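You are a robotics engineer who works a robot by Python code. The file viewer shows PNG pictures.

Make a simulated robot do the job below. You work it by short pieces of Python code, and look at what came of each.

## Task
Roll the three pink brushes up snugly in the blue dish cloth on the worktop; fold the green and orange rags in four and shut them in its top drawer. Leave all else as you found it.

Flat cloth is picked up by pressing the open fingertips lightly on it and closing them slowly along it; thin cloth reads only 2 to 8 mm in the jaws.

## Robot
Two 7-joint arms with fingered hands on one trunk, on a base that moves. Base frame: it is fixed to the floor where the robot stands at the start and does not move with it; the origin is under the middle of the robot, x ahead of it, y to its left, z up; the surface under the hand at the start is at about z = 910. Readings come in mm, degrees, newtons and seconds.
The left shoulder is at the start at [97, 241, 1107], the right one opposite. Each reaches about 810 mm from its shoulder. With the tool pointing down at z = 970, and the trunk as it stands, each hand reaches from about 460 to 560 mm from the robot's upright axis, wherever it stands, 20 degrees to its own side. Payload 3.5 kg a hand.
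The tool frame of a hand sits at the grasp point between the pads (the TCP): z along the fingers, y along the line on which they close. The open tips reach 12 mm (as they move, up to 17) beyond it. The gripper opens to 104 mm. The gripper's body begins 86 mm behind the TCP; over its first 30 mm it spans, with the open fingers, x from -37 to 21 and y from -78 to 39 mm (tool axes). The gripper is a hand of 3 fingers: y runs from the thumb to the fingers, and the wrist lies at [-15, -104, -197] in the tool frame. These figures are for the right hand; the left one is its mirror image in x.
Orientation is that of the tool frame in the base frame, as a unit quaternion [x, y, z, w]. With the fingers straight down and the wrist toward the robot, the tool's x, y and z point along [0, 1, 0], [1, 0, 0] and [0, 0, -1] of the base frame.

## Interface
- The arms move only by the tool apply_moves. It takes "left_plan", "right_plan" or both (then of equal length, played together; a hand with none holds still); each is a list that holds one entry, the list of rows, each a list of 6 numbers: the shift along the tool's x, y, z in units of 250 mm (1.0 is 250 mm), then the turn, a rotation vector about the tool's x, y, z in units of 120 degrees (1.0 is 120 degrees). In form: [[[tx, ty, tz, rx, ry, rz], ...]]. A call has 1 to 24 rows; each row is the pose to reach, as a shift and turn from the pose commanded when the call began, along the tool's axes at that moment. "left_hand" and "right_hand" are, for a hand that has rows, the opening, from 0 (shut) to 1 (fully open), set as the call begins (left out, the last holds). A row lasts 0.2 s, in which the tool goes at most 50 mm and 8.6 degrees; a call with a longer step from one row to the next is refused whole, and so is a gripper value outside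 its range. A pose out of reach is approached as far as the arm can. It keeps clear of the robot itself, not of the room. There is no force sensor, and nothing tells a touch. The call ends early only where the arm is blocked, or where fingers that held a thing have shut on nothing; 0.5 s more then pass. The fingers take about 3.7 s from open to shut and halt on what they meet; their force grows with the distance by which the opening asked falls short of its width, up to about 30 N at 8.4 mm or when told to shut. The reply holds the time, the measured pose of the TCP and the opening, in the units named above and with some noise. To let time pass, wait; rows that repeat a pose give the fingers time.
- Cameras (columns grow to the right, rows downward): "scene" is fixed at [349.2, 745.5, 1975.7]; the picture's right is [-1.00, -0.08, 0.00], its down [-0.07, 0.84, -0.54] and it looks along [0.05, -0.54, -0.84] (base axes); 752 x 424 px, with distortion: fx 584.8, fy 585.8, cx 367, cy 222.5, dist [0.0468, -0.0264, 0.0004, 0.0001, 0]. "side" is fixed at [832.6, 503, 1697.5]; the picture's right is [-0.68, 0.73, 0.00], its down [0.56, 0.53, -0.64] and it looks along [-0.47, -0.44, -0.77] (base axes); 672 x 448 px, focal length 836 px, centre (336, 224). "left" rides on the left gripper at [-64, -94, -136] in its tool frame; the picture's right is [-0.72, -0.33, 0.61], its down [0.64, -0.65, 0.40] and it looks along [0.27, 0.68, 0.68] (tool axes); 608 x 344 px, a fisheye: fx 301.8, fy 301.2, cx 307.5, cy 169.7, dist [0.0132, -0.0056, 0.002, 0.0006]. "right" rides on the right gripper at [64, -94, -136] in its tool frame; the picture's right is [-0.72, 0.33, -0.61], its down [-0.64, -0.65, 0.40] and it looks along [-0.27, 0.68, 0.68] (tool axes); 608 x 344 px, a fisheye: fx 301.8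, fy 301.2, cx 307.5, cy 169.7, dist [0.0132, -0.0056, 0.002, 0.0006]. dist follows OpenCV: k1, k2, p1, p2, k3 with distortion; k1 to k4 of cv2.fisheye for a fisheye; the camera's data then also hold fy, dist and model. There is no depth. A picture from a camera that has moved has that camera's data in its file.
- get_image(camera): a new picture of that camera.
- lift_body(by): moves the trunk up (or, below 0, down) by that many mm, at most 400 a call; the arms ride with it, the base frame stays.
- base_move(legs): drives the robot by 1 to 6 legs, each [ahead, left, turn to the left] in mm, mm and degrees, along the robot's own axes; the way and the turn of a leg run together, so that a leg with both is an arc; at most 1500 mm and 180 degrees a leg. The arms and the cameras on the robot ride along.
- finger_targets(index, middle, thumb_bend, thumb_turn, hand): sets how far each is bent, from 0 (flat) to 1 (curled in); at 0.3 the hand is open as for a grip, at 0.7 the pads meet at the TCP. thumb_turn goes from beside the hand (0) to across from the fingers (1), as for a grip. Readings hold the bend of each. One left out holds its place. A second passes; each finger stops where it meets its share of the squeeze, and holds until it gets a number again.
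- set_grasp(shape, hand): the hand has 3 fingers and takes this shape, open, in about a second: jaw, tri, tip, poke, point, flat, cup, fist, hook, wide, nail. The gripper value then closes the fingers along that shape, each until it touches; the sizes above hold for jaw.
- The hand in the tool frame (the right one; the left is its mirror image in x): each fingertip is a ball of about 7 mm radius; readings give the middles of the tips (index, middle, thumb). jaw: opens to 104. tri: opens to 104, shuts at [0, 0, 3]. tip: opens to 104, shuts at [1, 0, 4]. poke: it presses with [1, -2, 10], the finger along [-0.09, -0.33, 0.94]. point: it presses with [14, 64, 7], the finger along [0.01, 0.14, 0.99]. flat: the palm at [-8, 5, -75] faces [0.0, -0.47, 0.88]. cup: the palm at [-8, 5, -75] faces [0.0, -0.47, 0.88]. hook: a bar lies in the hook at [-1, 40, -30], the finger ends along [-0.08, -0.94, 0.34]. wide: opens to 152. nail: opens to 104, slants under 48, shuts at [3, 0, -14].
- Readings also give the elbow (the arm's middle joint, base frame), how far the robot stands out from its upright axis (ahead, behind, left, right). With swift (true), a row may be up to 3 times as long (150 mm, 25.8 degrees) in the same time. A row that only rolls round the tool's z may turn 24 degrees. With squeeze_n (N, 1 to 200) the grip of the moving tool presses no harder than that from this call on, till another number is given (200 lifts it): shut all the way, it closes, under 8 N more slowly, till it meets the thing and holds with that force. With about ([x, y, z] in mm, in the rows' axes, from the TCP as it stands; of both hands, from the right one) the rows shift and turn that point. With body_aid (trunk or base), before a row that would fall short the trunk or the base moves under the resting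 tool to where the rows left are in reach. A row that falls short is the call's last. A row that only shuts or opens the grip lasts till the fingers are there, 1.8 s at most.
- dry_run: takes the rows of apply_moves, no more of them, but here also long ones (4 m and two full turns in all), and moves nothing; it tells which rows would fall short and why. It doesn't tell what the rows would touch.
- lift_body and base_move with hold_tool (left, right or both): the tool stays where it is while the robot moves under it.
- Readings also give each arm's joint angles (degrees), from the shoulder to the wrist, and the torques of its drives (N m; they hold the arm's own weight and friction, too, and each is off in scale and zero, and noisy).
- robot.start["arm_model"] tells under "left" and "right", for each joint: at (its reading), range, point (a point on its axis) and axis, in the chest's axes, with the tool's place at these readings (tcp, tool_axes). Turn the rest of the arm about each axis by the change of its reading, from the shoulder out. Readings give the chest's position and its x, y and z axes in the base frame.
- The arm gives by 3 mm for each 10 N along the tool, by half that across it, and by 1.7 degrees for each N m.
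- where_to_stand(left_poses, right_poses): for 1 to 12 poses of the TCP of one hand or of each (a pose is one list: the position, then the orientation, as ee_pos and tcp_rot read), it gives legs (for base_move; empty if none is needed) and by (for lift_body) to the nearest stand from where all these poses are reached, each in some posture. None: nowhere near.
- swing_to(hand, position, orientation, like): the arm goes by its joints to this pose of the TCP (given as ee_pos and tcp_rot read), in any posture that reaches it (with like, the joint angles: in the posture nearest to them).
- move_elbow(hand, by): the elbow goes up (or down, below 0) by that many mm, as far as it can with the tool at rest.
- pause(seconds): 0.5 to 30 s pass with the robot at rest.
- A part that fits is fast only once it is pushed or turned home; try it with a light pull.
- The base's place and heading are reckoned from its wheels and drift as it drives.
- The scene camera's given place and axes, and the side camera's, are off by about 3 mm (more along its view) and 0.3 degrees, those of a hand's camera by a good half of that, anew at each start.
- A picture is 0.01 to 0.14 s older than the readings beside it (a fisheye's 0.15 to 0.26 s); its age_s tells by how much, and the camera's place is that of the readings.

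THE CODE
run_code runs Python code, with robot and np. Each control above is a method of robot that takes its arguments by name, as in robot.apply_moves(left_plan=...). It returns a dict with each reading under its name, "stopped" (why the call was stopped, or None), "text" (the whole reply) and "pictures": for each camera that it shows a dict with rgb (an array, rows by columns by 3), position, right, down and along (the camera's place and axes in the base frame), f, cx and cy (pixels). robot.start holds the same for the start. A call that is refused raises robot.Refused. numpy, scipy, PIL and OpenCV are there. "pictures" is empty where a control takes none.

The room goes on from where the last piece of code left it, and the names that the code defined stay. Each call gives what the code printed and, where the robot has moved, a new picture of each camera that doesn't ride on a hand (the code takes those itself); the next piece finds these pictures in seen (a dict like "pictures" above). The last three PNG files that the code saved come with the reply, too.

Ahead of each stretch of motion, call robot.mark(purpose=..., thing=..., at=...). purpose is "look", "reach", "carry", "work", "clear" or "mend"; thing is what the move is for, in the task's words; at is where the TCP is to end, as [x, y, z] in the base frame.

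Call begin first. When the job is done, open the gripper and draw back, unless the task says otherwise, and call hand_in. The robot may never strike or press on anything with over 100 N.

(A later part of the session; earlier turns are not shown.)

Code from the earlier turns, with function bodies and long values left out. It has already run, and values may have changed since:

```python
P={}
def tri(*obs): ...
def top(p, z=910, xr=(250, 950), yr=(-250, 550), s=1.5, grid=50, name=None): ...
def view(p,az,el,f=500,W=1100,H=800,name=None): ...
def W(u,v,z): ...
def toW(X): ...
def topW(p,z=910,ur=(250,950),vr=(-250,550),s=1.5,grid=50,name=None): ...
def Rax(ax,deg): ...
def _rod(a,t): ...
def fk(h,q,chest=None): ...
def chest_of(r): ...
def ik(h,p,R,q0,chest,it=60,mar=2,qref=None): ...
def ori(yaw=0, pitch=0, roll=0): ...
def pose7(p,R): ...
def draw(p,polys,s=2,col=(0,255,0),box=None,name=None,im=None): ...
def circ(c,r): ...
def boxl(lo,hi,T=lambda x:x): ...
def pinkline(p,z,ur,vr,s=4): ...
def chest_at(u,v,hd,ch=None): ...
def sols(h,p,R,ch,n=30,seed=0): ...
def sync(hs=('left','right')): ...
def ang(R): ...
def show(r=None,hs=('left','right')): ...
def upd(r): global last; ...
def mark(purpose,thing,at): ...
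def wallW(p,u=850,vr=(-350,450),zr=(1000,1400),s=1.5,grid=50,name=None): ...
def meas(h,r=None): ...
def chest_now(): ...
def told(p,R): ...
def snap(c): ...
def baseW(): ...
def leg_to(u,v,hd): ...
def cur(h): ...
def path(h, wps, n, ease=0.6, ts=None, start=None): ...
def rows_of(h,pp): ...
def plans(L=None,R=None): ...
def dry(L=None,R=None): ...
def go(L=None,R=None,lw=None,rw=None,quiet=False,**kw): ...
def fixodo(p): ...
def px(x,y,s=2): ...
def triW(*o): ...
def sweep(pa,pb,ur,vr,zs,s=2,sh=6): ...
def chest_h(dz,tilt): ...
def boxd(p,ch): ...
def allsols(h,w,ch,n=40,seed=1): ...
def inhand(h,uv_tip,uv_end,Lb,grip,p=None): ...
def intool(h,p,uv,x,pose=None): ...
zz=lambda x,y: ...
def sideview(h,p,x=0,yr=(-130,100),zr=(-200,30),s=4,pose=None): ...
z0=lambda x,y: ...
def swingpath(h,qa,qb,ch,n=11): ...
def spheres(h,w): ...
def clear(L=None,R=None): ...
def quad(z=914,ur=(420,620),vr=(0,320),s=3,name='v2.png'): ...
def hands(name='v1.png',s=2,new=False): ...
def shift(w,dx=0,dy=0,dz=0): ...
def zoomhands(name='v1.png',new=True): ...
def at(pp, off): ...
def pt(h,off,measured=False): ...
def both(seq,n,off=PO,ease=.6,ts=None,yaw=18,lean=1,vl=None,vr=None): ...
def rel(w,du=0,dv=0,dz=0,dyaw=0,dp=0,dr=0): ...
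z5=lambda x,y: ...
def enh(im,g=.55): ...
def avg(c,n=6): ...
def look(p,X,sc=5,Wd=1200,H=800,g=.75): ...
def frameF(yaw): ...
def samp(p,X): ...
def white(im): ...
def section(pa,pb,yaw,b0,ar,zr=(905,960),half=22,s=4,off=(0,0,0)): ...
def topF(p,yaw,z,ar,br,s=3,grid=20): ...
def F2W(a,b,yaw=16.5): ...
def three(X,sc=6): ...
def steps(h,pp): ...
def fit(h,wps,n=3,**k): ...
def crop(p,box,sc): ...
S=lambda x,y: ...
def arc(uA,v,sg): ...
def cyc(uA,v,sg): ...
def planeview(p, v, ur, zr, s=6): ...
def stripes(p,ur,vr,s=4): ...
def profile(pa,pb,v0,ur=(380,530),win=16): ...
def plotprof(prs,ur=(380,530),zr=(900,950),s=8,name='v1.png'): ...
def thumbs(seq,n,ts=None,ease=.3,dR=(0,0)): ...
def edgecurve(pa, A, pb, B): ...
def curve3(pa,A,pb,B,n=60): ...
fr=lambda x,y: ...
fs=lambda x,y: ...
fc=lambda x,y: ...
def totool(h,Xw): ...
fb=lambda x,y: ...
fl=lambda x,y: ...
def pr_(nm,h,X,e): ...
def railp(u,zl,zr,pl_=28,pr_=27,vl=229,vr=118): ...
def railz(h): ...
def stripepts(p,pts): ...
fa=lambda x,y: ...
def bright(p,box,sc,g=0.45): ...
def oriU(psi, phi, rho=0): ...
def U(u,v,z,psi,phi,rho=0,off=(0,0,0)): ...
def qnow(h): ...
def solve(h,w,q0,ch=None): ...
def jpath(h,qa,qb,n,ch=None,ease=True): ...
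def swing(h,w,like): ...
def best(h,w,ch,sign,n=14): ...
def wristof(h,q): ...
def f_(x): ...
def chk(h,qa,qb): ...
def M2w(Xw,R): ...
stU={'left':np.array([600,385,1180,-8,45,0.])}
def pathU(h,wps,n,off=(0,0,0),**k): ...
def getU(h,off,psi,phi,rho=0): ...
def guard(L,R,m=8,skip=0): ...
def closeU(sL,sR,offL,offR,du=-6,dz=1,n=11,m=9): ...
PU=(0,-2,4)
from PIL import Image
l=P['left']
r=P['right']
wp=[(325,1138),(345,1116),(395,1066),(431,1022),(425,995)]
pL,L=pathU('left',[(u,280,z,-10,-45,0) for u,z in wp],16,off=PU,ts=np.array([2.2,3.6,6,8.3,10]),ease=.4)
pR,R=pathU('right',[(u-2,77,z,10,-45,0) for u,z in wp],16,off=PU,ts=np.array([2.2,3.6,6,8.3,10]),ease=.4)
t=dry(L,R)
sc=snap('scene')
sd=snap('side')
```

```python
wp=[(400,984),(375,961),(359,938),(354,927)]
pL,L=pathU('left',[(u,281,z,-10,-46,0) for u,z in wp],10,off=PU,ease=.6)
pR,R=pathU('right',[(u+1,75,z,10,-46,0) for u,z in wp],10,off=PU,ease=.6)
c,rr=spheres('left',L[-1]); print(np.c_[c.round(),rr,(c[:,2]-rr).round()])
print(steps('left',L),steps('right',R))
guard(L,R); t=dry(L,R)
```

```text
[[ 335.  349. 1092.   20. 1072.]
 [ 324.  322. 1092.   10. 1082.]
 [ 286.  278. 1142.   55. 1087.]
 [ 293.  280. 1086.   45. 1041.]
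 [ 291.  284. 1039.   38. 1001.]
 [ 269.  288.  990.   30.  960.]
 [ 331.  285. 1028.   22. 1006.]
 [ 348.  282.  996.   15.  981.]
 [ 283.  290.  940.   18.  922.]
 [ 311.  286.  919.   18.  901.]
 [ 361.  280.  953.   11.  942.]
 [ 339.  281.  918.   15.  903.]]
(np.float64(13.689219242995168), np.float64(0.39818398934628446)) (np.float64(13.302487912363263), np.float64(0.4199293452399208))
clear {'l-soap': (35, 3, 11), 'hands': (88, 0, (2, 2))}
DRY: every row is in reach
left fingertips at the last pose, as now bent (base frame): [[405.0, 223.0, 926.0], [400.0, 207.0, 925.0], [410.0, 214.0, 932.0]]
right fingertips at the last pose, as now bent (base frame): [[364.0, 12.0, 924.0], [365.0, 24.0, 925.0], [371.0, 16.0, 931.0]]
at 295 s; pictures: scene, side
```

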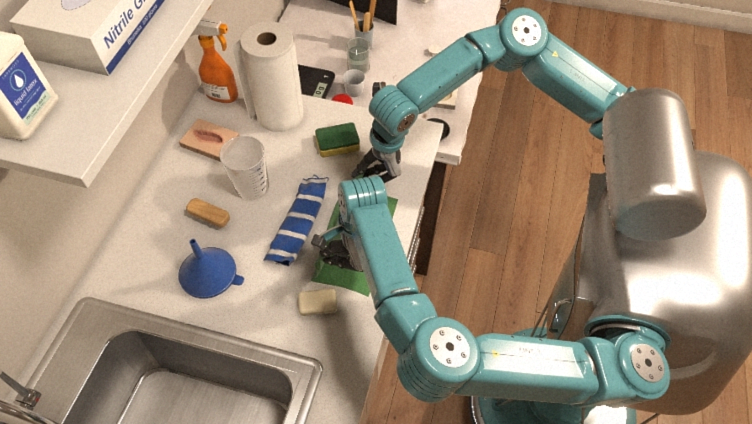

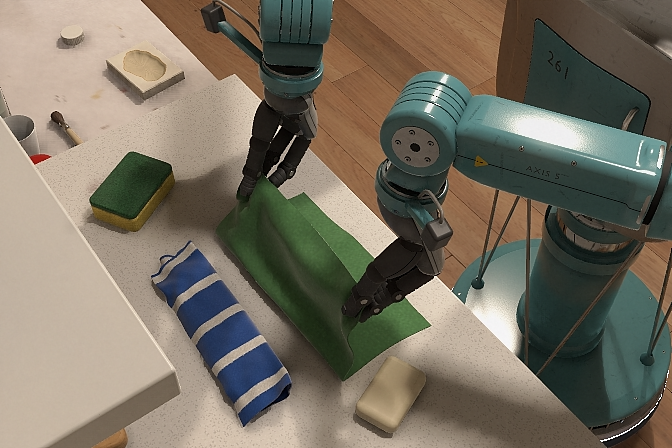

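```python
l=P['left']; sd=P['side']
p0,R0=meas('left')
for a_,b_ in [((753,621),(645,407)),((797,594),(580,345)),((868,546),(445,212)),((727,603),(648,468))]:
    X,e=triW((sd,px(*a_)),(l,px(*b_)))
    print(X,e,(R0.T@(W(*X)-p0)).round(1))
Image.fromarray(np.array(crop(sd,(320,220,460,340),8))).save('a.png') if False else None
im=Image.fromarray(sd['rgb']).crop((320,220,460,340)).resize((1120,960),Image.LANCZOS); im=Image.fromarray((255*(np.array(im)/255.)**.6).astype('uint8')); im.save('a.png')
```

```text
[413.  293.2 992.5] [0.6, 0.6] [-11.4  10.2  -5. ]
[387.8 297.2 999. ] [0.2, 0.2] [-11.   23.5 -27.7]
[ 345.2  306.6 1017.9] [4.4, 4.4] [-12.7  40.9 -72. ]
[ 423.4  285.  1007.7] [0.4, 0.4] [-5.2 -8.9 -7.4]
at 295 s; pictures: a.png
```

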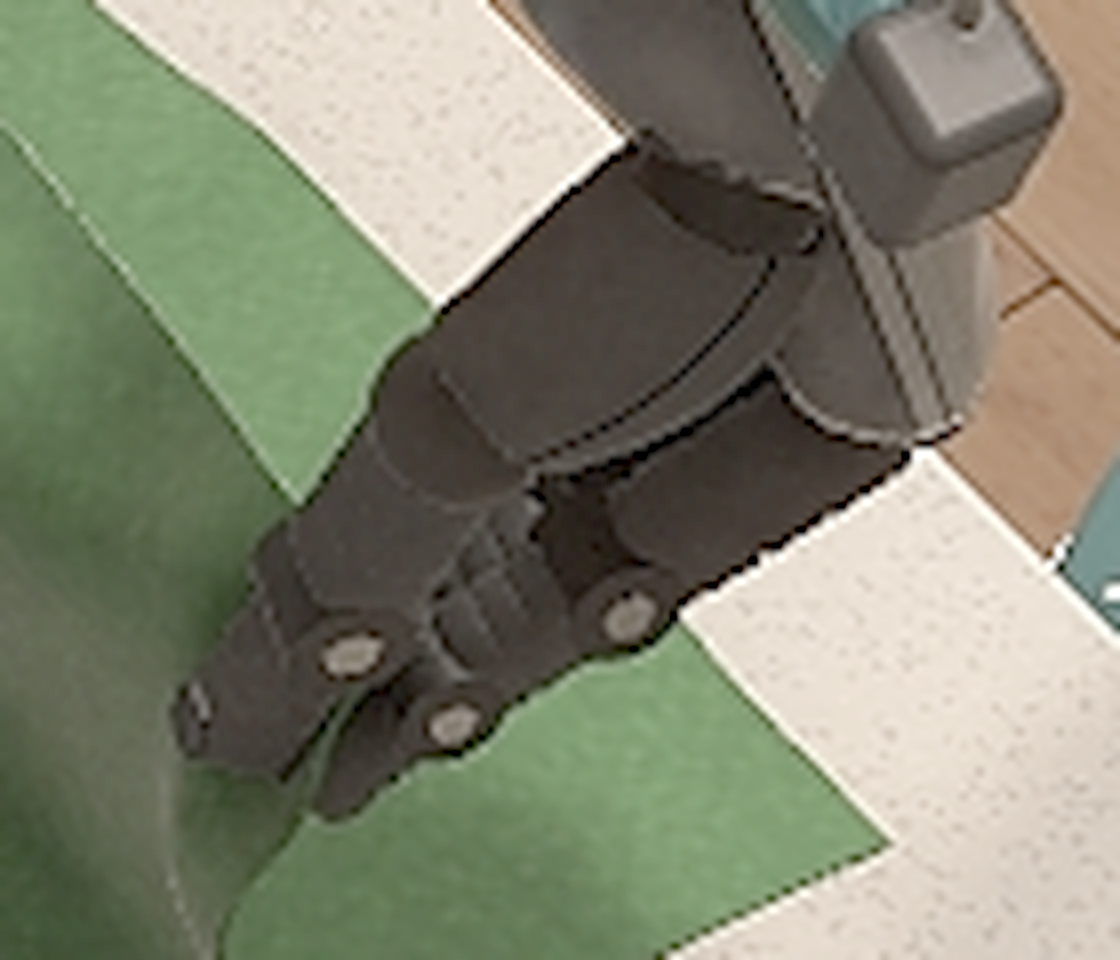

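```python
wp=[(400,984),(375,961),(359,938),(354,926)]
pL,L=pathU('left',[(u,281,z,-10,-46,0) for u,z in wp],10,off=PU,ease=.6)
pR,R=pathU('right',[(u+1,75,z,10,-46,0) for u,z in wp],10,off=PU,ease=.6)
mark('work','green rag',W(*L[-1][:3]))
go(L,R); stU['left']=pL[-1]; stU['right']=pR[-1]
sc=snap('scene'); sd=snap('side')
Image.fromarray(sd['rgb']).resize((1344,896),Image.LANCZOS).save('b.png')
hands('h.png',new=True)
quad(913,(280,520),(20,340),2.5)
```

```text
t 297.4 stopped: None base [-154.6, 202.6, -11.7] chest [-77.5, 187.8, 1112.9] [0.9565, -0.1981, -0.214]
  left W [350.2 281.7 926.9] ypr [170.  -44.2   0.1] err [ 0.4 -0.  -0.6] w 0.0 q [117.8, 31.6, -103.2, 105.3, 95.1, -78.4, -116.7] elb [ 178.   539.9 1175. ]
     tips [[-6.9, -0.3, 2.9], [9.8, -0.3, 3.6], [0.1, -9.9, 3.4]] bend [0.71, 0.72, 0.7, 1.0] tq [12.32, -2.0, 5.67, -1.1, -0.12, -0.17, -0.04]
  right W [351.1  74.1 927.4] ypr [-170.   -43.8    0.1] err [ 0.2 -0.2 -0.1] w 0.0 q [127.2, 20.4, -115.2, 99.8, 104.9, -68.3, -118.0] elb [ 173.2 -155.3 1220. ]
     tips [[2.1, 2.0, 3.7], [-10.6, 1.7, 4.3], [-1.5, -8.6, 4.5]] bend [0.7, 0.71, 0.7, 1.0] tq [13.09, 1.2, 5.42, -1.09, 0.05, -0.09, 0.01]
at 297 s; pictures: scene, side, b.png, h.png, v2.png
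```

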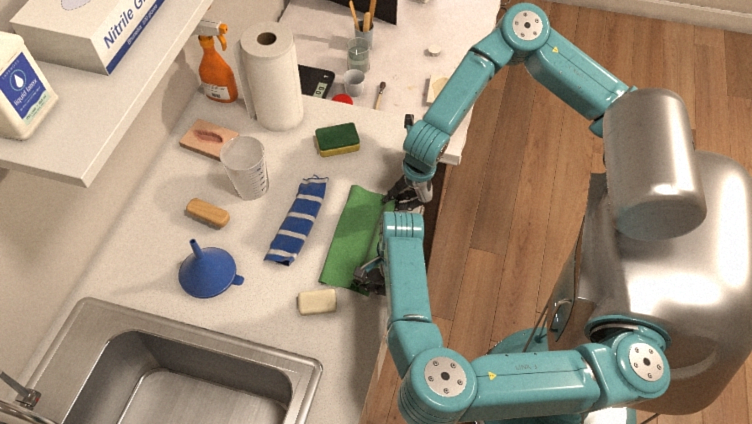

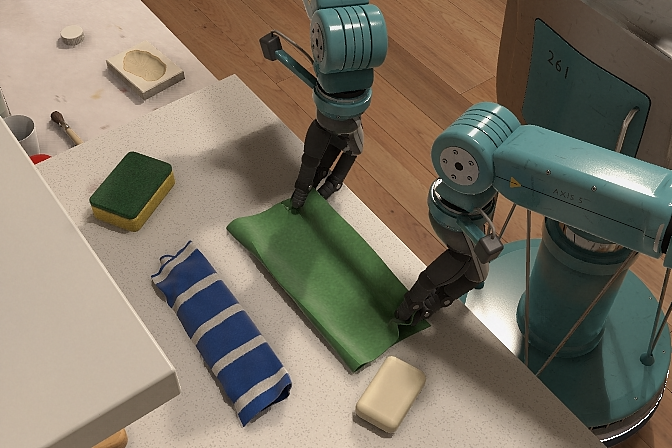

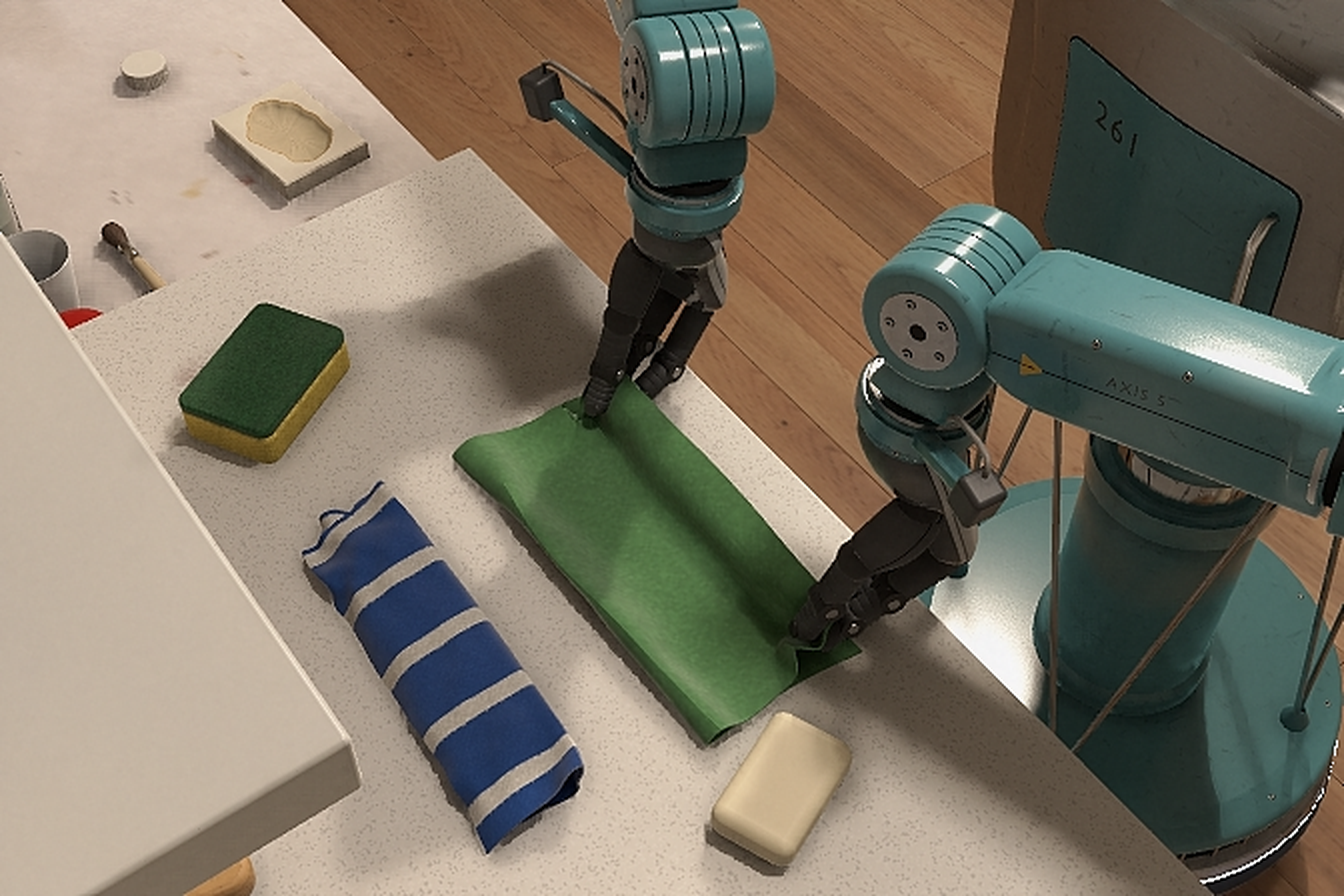

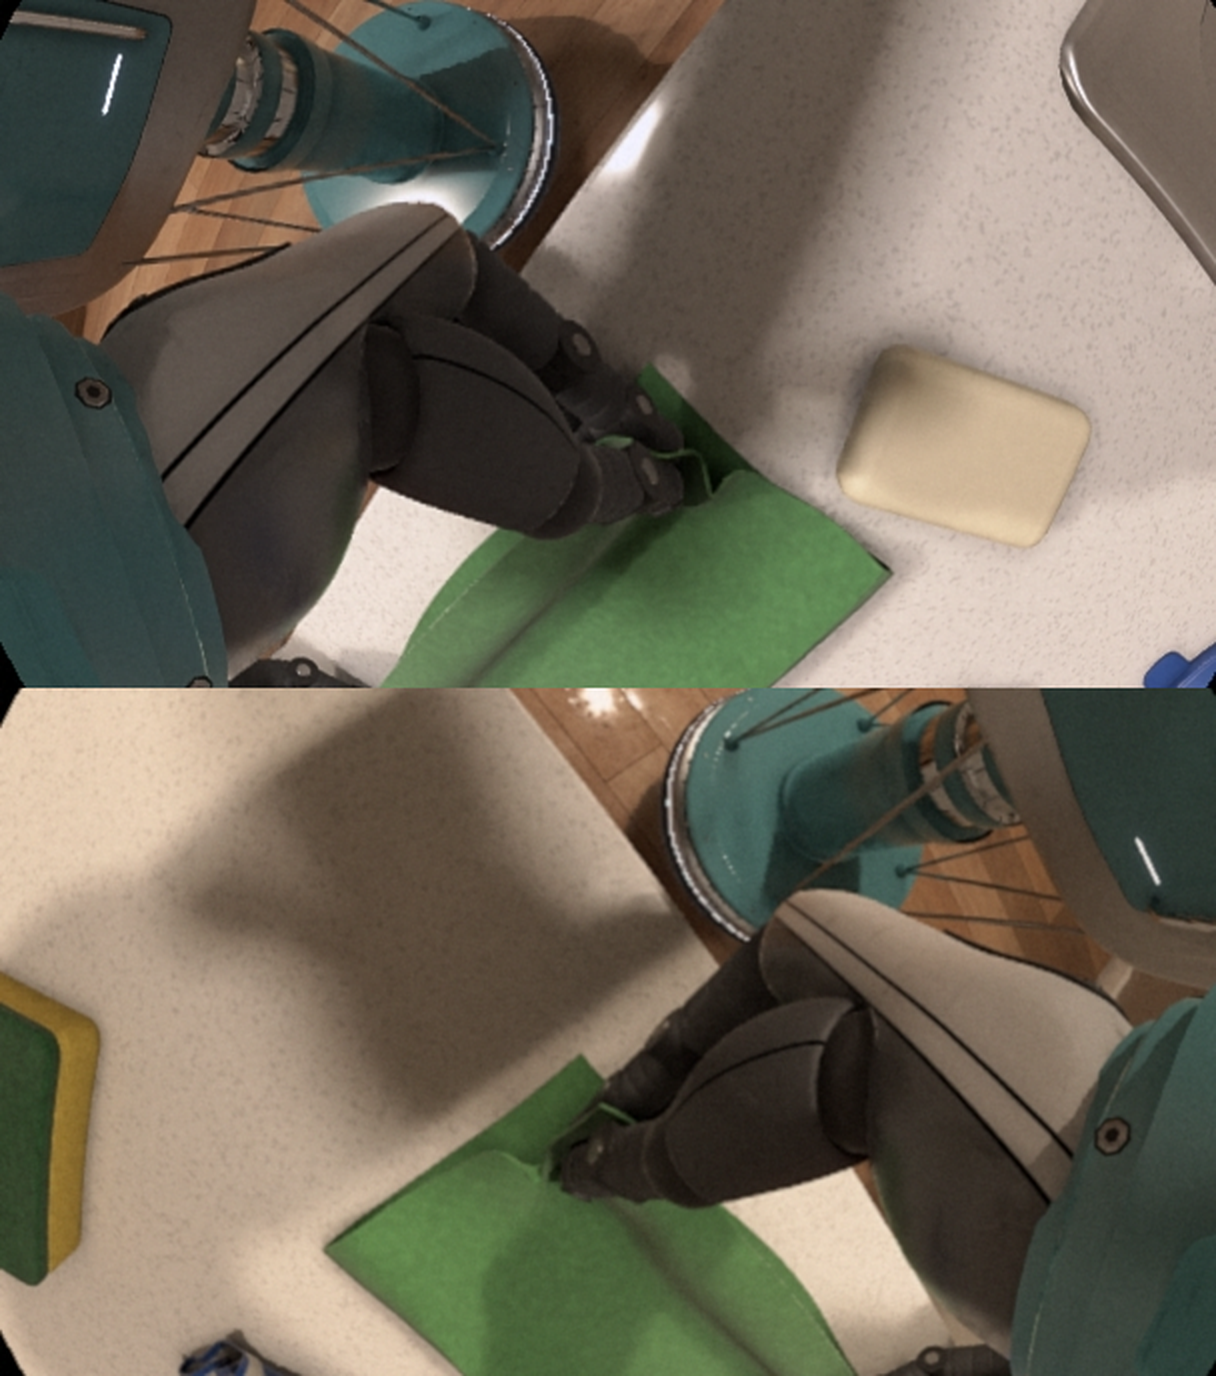

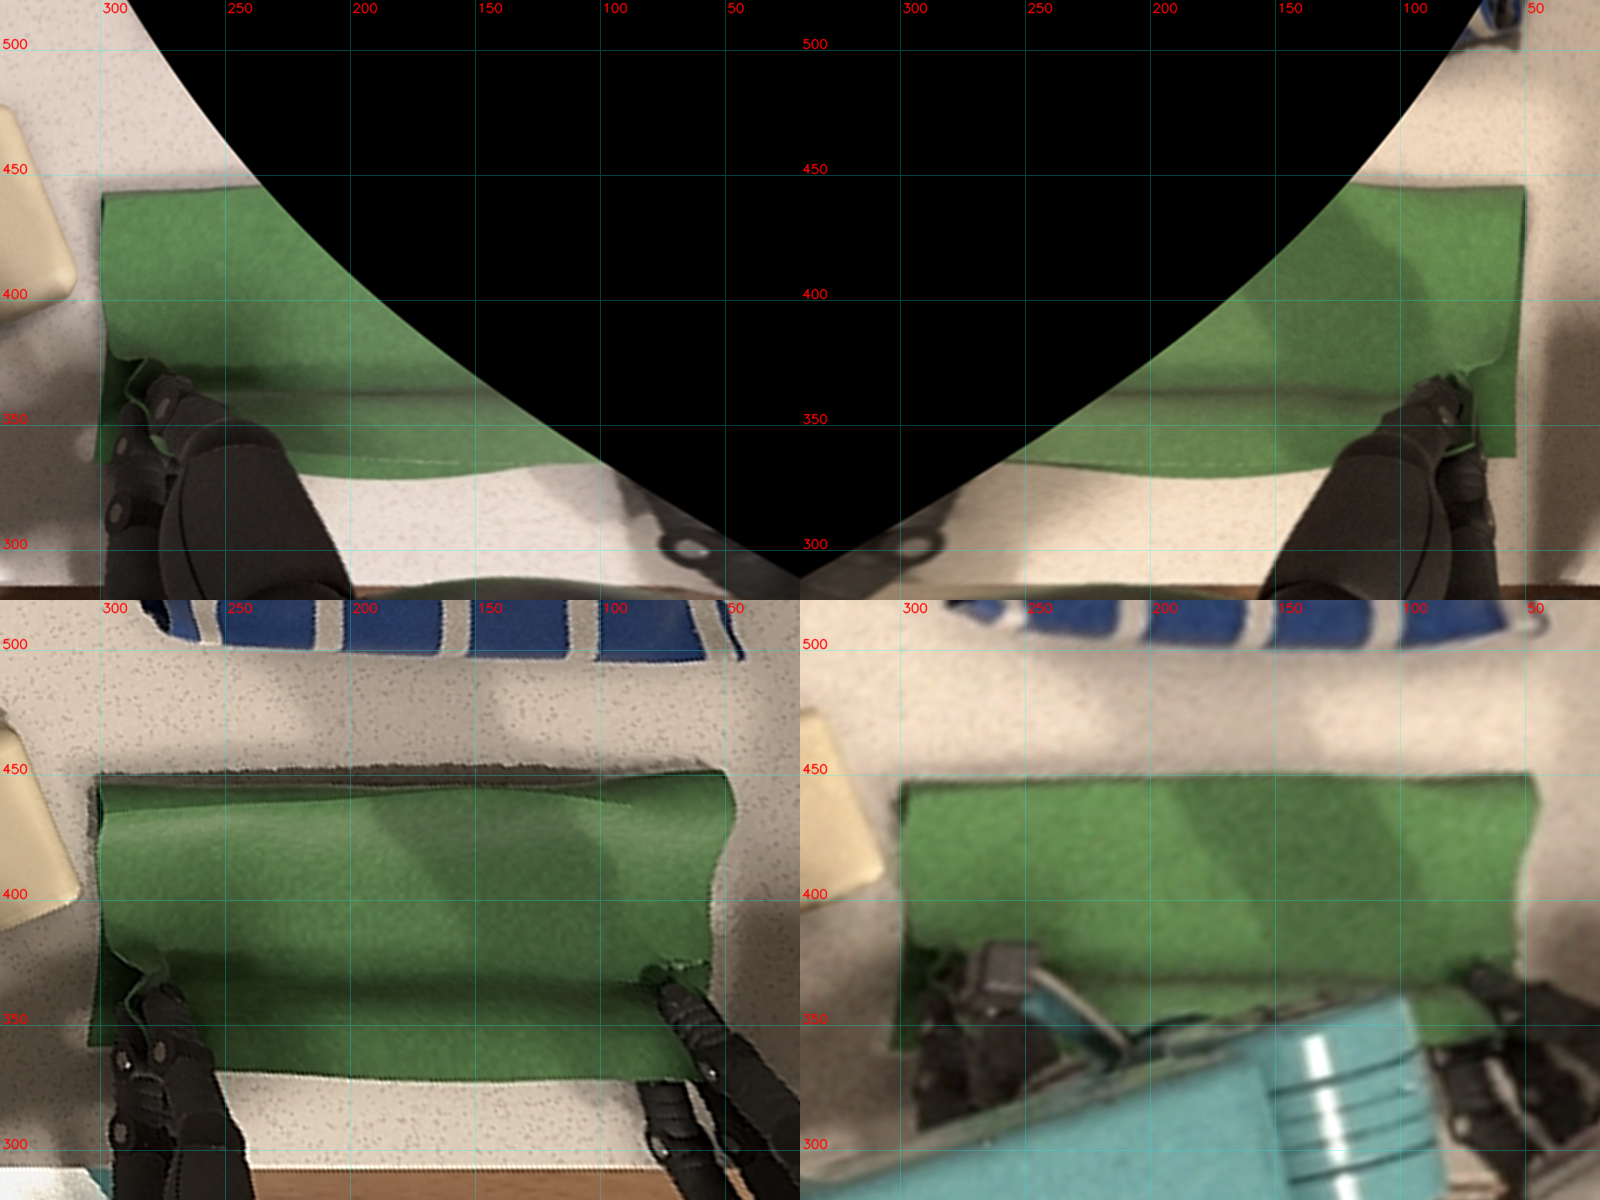

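```python
def releaseU(h,comp=14,back=((-4,0),(-11,1),(-20,3),(-30,6),(-40,12),(-47,22),(-50,32))):
    w=cur(h); rows=[shift(w,0,-comp*t,0) for t in (.15,.4,.65,.85,1,1)]
    rows+=[rel(rows[-1],du=du,dz=dz) for du,dz in back]
    return np.array(rows)
L=releaseU('left'); R=releaseU('right')
print(L[[0,5,-1]].round(1)); t=dry(L,R); assert 'every row' in t['text']
mark('clear','green rag',W(*L[-1][:3]))
go(L,R,lw=16,rw=16)
sc=snap('scene'); sd=snap('side')
Image.fromarray(sd['rgb']).resize((1344,896),Image.LANCZOS).save('b.png')
hands('h.png',new=True)
quad(913,(280,520),(20,340),2.5)
```

```text
[[351.3 281.5 928.9 170.  -44.    0. ]
 [359.8 280.  937.2 170.  -44.    0. ]
 [309.8 280.  969.2 170.  -44.    0. ]]
DRY: every row is in reach
left fingertips at the last pose, as now bent (base frame): [[366.0, 229.0, 967.0], [360.0, 213.0, 966.0], [371.0, 219.0, 973.0]]
right fingertips at the last pose, as now bent (base frame): [[325.0, 21.0, 965.0], [326.0, 33.0, 966.0], [332.0, 25.0, 972.0]]
t 300.5 stopped: None base [-154.6, 202.6, -11.7] chest [-77.0, 187.8, 1111.9] [0.9563, -0.198, -0.2152]
  left W [309.8 279.6 968.9] ypr [170.2 -44.1   0.3] err [ 0.1 -0.4 -0.3] w 16.8 q [123.8, 33.7, -100.3, 113.4, 100.4, -82.0, -111.0] elb [ 164.9  549.6 1200. ]
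     tips [[-6.3, 15.0, 4.0], [11.4, 14.8, 3.9], [0.1, -16.3, 3.0]] bend [0.64, 0.64, 0.63, 1.0] tq [11.55, -2.54, 5.48, -1.51, -0.13, -0.14, -0.06]
  right W [311.5  75.7 969.1] ypr [-170.1  -43.7    0.2] err [ 0.7 -0.3 -0.1] w 17.4 q [133.3, 23.1, -111.5, 107.9, 108.7, -71.9, -113.0] elb [ 156.2 -167.7 1246. ]
     tips [[6.0, 15.7, 4.0], [-11.5, 16.0, 4.1], [-0.1, -16.1, 3.4]] bend [0.64, 0.64, 0.63, 1.0] tq [12.52, 1.09, 5.59, -1.3, 0.02, -0.11, 0.04]
at 300 s; pictures: scene, side, b.png, h.png, v2.png
```

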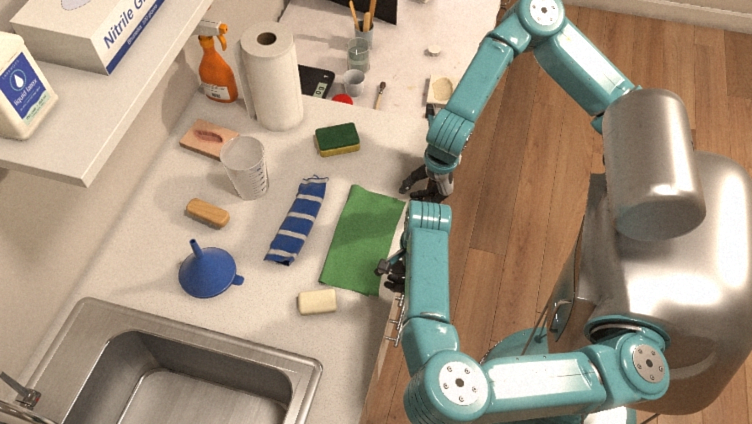

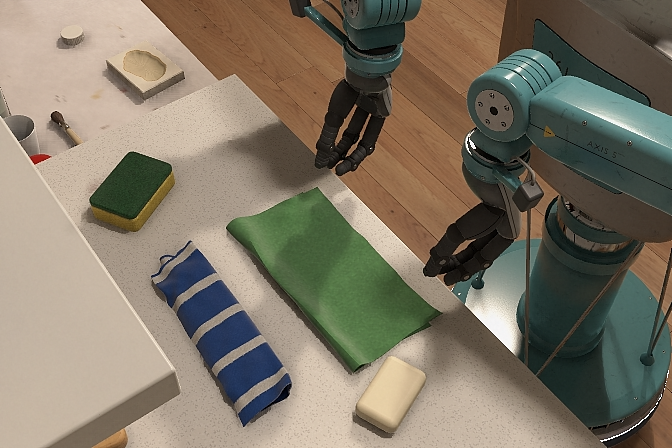

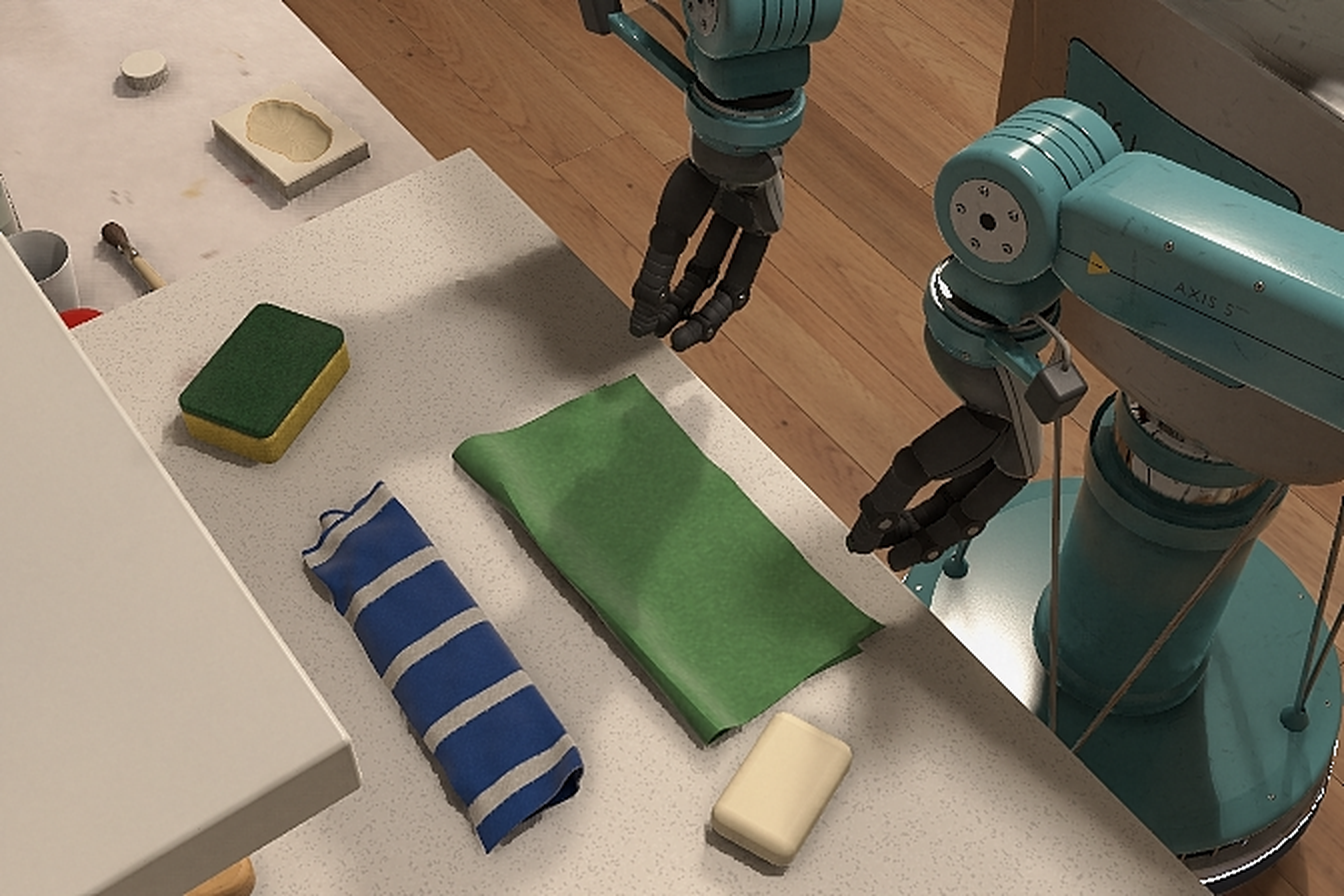

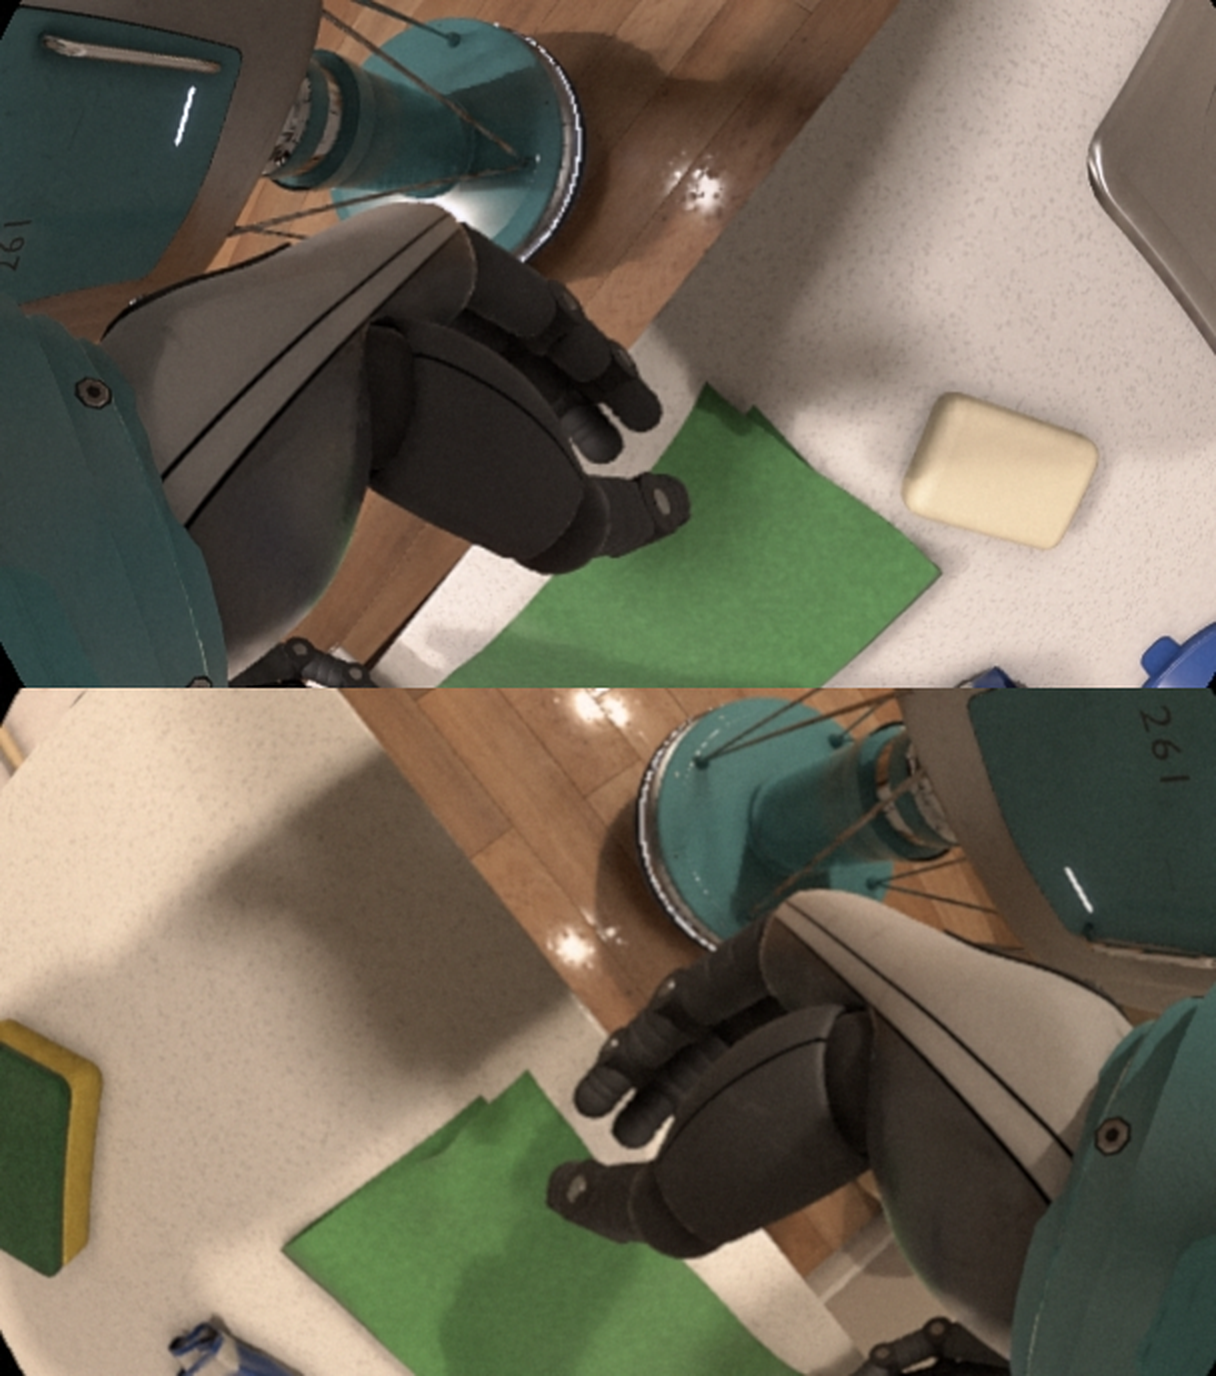

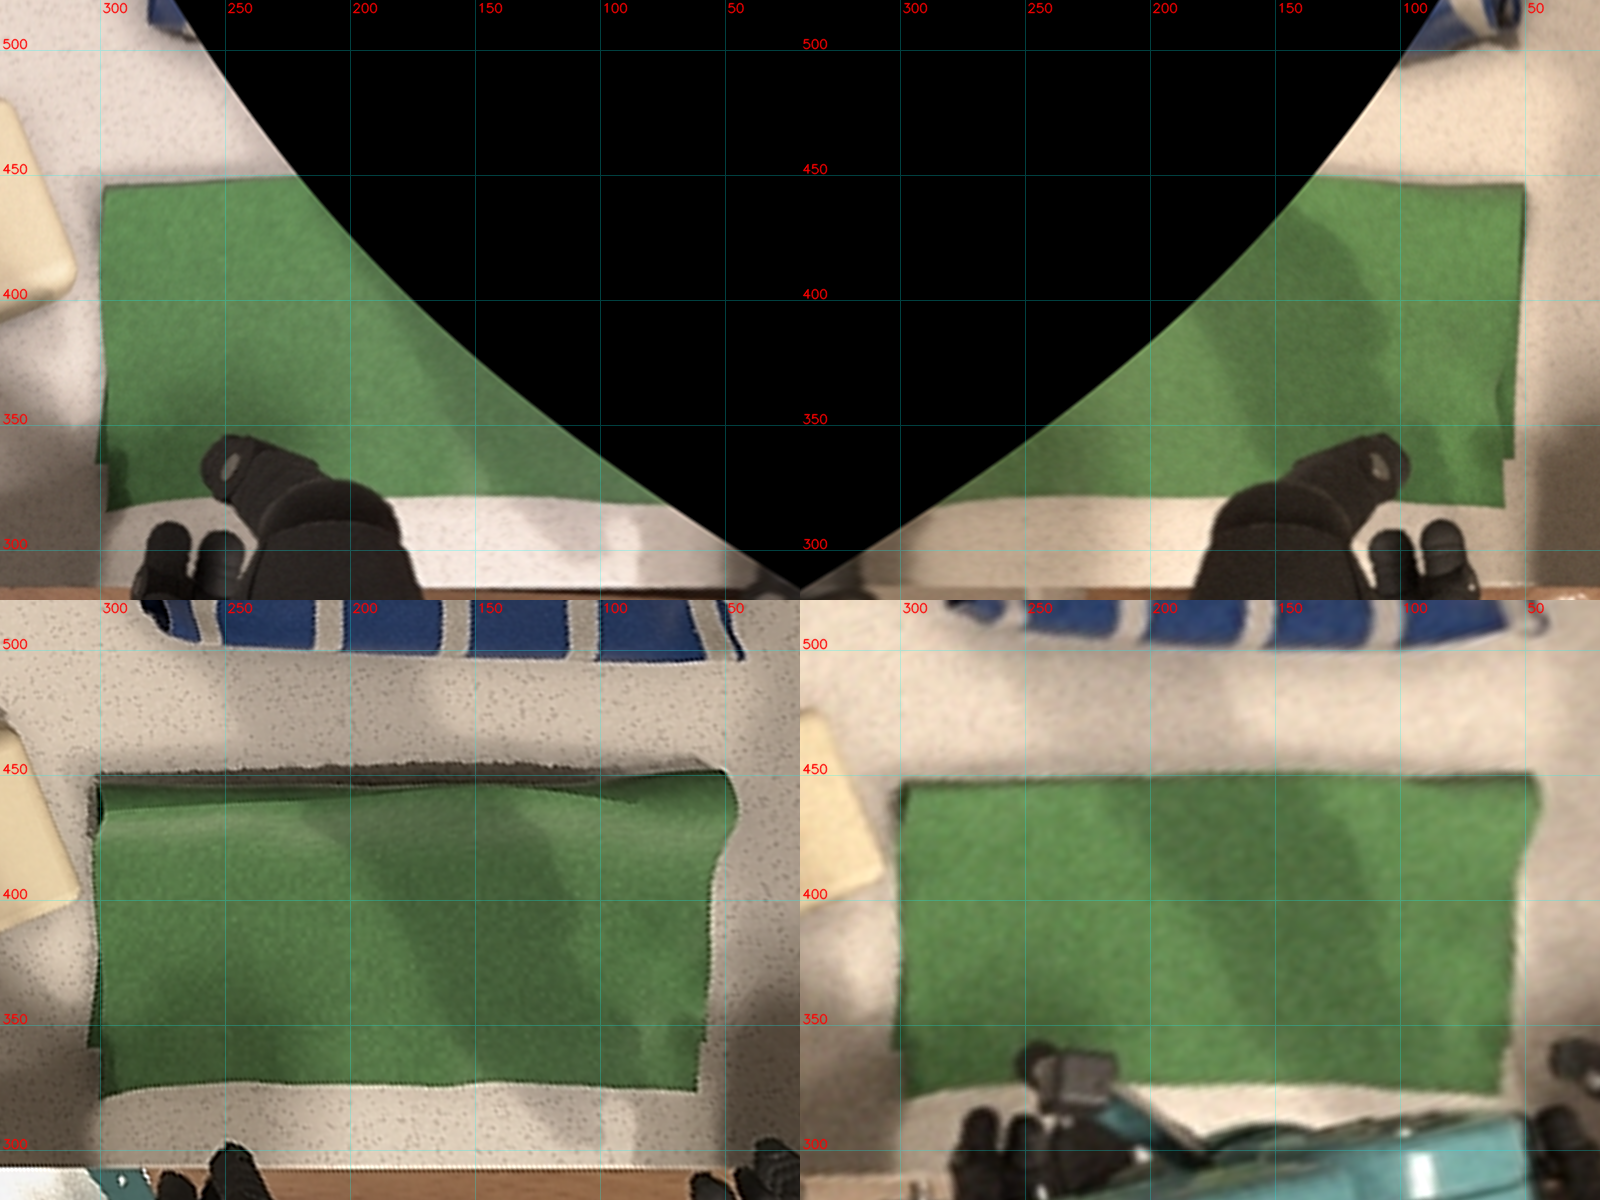

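```python
print(cur('left'),cur('right'))
L=path('left',[(350,170,990,225,-22,0),(386,70,975,268,-2,-1),(387,68,945,270,-1,-1)],18,ts=np.array([4.5,8.3,10]),ease=.5)
stU['right']=getU('right',PU,10,-46)
pR,R=pathU('right',[(330,-60,1020,12,-30,0),(370,-150,1090,15,-10,0)],18,off=PU,ts=np.array([4,10]),ease=.4)
print(steps('left',L),steps('right',R)); clear(L,R); t=dry(L,R)
q=qnow('left')
for w in list(L[::3])+[L[-1],(387,85,921,270,-1,-1),(387,176,990,270,15,0),(387,256,930,270,33,0)]:
    q,e=solve('left',w,q); print(np.round(w),np.round(q),np.round(e,1))
```

```text
[309.8 280.  969.2 170.  -44.    0. ] [ 310.8   76.   969.2 -170.   -44.     0. ]
(np.float64(25.2671138564042), np.float64(11.11869800315457)) (np.float64(21.72150610555275), np.float64(2.4835614655181093))
clear {'hands': (90, 0, (2, 2))}
DRY: every row is in reach
left fingertips at the last pose, as now bent (base frame): [[388.0, -13.0, 941.0], [405.0, -16.0, 940.0], [400.0, 16.0, 942.0]]
right fingertips at the last pose, as now bent (base frame): [[337.0, -216.0, 1073.0], [335.0, -199.0, 1072.0], [341.0, -210.0, 1104.0]]
[313. 273. 972. 174. -43.   0.] [ 124.   31. -100.  110.  103.  -83. -108.] 0.0
[325. 240. 982. 191. -36.   0.] [ 124.   20. -100.   94.  111.  -87.  -97.] 0.0
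[342. 193. 989. 214. -27.   0.] [121.   9. -99.  71. 120. -90. -84.] 0.0
[364. 132. 988. 241. -15.  -0.] [117.  -1. -97.  48. 127. -86. -69.] 0.0
[384.  75. 979. 265.  -3.  -1.] [113.  -3. -97.  45. 129. -71. -50.] 0.0
[387.  68. 960. 270.  -1.  -1.] [112.  -1. -98.  49. 127. -64. -45.] 0.0
[387.  68. 945. 270.  -1.  -1.] [110.  -0. -98.  50. 127. -62. -45.] 0.0
[387  85 921 270  -1  -1] [108.   3. -99.  55. 126. -59. -46.] 0.0
[387 176 990 270  15   0] [108.  27. -90.  73. 133. -58. -54.] 0.0
[387 256 930 270  33   0] [ 88.  41. -78.  74. 146. -59. -79.] 0.0
at 300 s; pictures: scene, side
```

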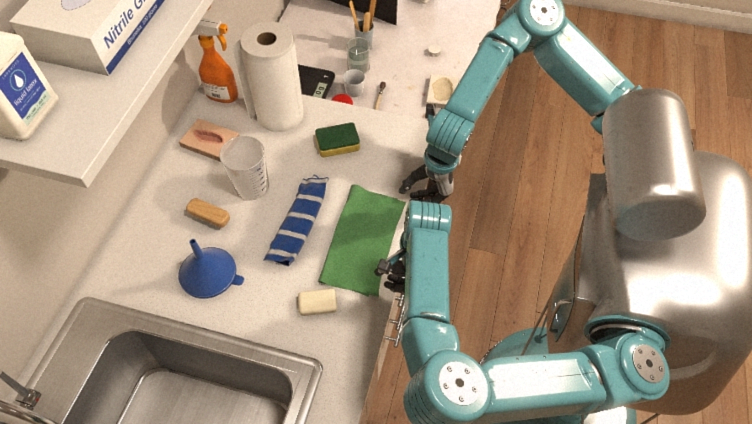

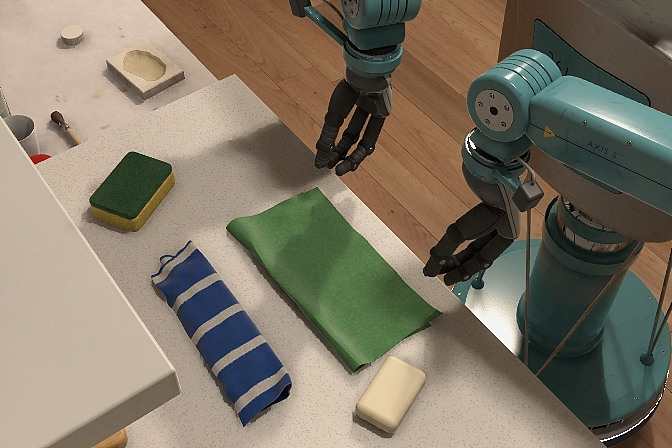

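```python
L=path('left',[(350,170,988,222,-23,0),(386,72,968,266,-3,-1),(387,68,940,270,-1,-1)],20,ts=np.array([4.3,8.3,10]),ease=.3)
pR,R=pathU('right',[(318,-30,1030,12,-30,0),(335,-90,1130,15,-5,0)],20,off=PU,ts=np.array([4,10]),ease=.4)
print(steps('left',L),steps('right',R)); guard(L,R); t=dry(L,R); assert 'every row' in t['text'] and steps('left',L)[1]<8.55
mark('reach','green rag',W(387,68,920.5))
go(L,R,lw=32,rw=50); stU['right']=pR[-1]
sc=snap('scene'); sd=snap('side')
Image.fromarray(sd['rgb']).resize((1344,896),Image.LANCZOS).save('b.png')
hands('h.png',new=True)
quad(912,(280,520),(-20,300),2.5)
```

```text
(np.float64(19.36559297771207), np.float64(8.61213764271494)) (np.float64(16.372336458308165), np.float64(2.5391595864869934))
clear {'hands': (83, 1, (2, 2))}
DRY: every row is in reach
left fingertips at the last pose, as now bent (base frame): [[388.0, -13.0, 936.0], [405.0, -16.0, 935.0], [400.0, 16.0, 937.0]]
right fingertips at the last pose, as now bent (base frame): [[315.0, -151.0, 1113.0], [314.0, -134.0, 1112.0], [317.0, -145.0, 1144.0]]
Traceback (most recent call last):
  File "code188", line 4, in <module>
    print(steps('left',L),steps('right',R)); guard(L,R); t=dry(L,R); assert 'every row' in t['text'] and steps('left',L)[1]<8.55
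                                                                            ^^^^^^^^^^^^^^^^^^^^^^^^^^^^^^^^^^^^^^^^^^^^^^^^^^^^
AssertionError
at 300 s; pictures: scene, side
```

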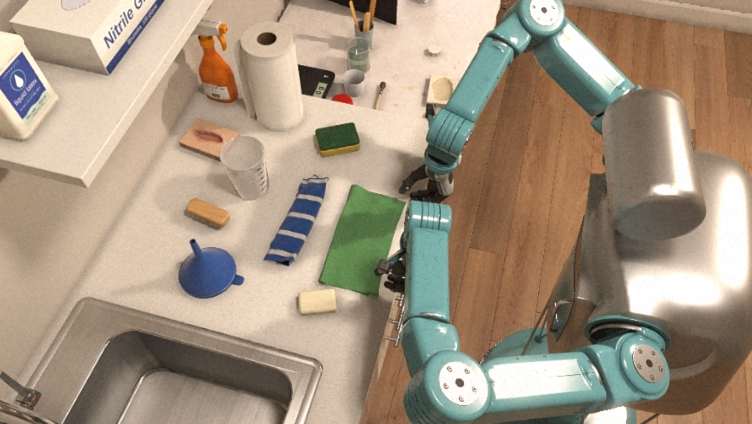

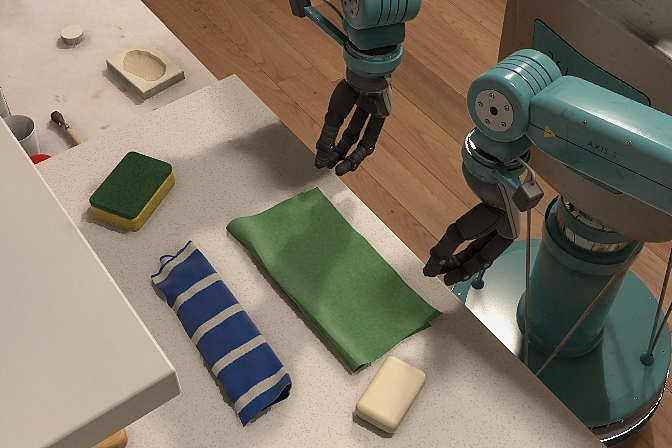

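```python
L=path('left',[(350,170,988,222,-23,0),(386,72,968,266,-3,-1),(387,68,940,270,-1,-1)],21,ts=np.array([4.3,8.3,10]),ease=.3)
pR,R=pathU('right',[(318,-30,1030,12,-30,0),(335,-90,1130,15,-5,0)],21,off=PU,ts=np.array([4,10]),ease=.4)
print(steps('left',L),steps('right',R)); guard(L,R); t=dry(L,R); assert 'every row' in t['text'] and steps('left',L)[1]<8.55
mark('reach','green rag',W(387,68,920.5))
go(L,R,lw=32,rw=50); stU['right']=pR[-1]
sc=snap('scene'); sd=snap('side')
Image.fromarray(sd['rgb']).resize((1344,896),Image.LANCZOS).save('b.png')
hands('h.png',new=True)
quad(912,(280,520),(-20,300),2.5)
```

```text
(np.float64(18.635974267752992), np.float64(8.236107755658592)) (np.float64(15.6458946963426), np.float64(2.417048845960787))
clear {'hands': (83, 1, (2, 2))}
DRY: every row is in reach
left fingertips at the last pose, as now bent (base frame): [[388.0, -13.0, 936.0], [405.0, -16.0, 935.0], [400.0, 16.0, 937.0]]
right fingertips at the last pose, as now bent (base frame): [[315.0, -151.0, 1113.0], [314.0, -134.0, 1112.0], [317.0, -145.0, 1144.0]]
t 305.1 stopped: None base [-154.5, 202.6, -11.7] chest [-77.0, 187.7, 1111.6] [0.9563, -0.198, -0.2154]
  left W [387.   67.9 939.5] ypr [-90.1  -1.2  -0.8] err [-0.  -0.1 -0.5] w 31.8 q [107.7, -0.2, -93.7, 50.7, 121.0, -63.6, -43.9] elb [ 212.4  375.5 1133. ]
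     tips [[-6.7, 22.9, 4.7], [10.9, 22.5, 4.4], [0.1, -23.7, 3.3]] bend [0.58, 0.58, 0.58, 1.0] tq [15.43, -0.57, 4.78, 0.03, 0.34, 0.33, 0.06]
  right W [ 331.4  -91.4 1128.3] ypr [-165.1  -85.    -0.1] err [ 0.5 -0.3 -0.1] w 48.6 q [150.4, 69.7, -110.0, 132.6, 82.6, -65.4, -128.2] elb [  -5.2 -346.1 1197. ]
     tips [[6.6, 32.2, 4.0], [-11.4, 32.3, 3.7], [0.0, -33.1, 3.1]] bend [0.51, 0.51, 0.53, 1.0] tq [7.38, -5.15, 5.35, -1.69, -0.41, 0.44, -0.05]
at 305 s; pictures: scene, side, b.png, h.png, v2.png
```

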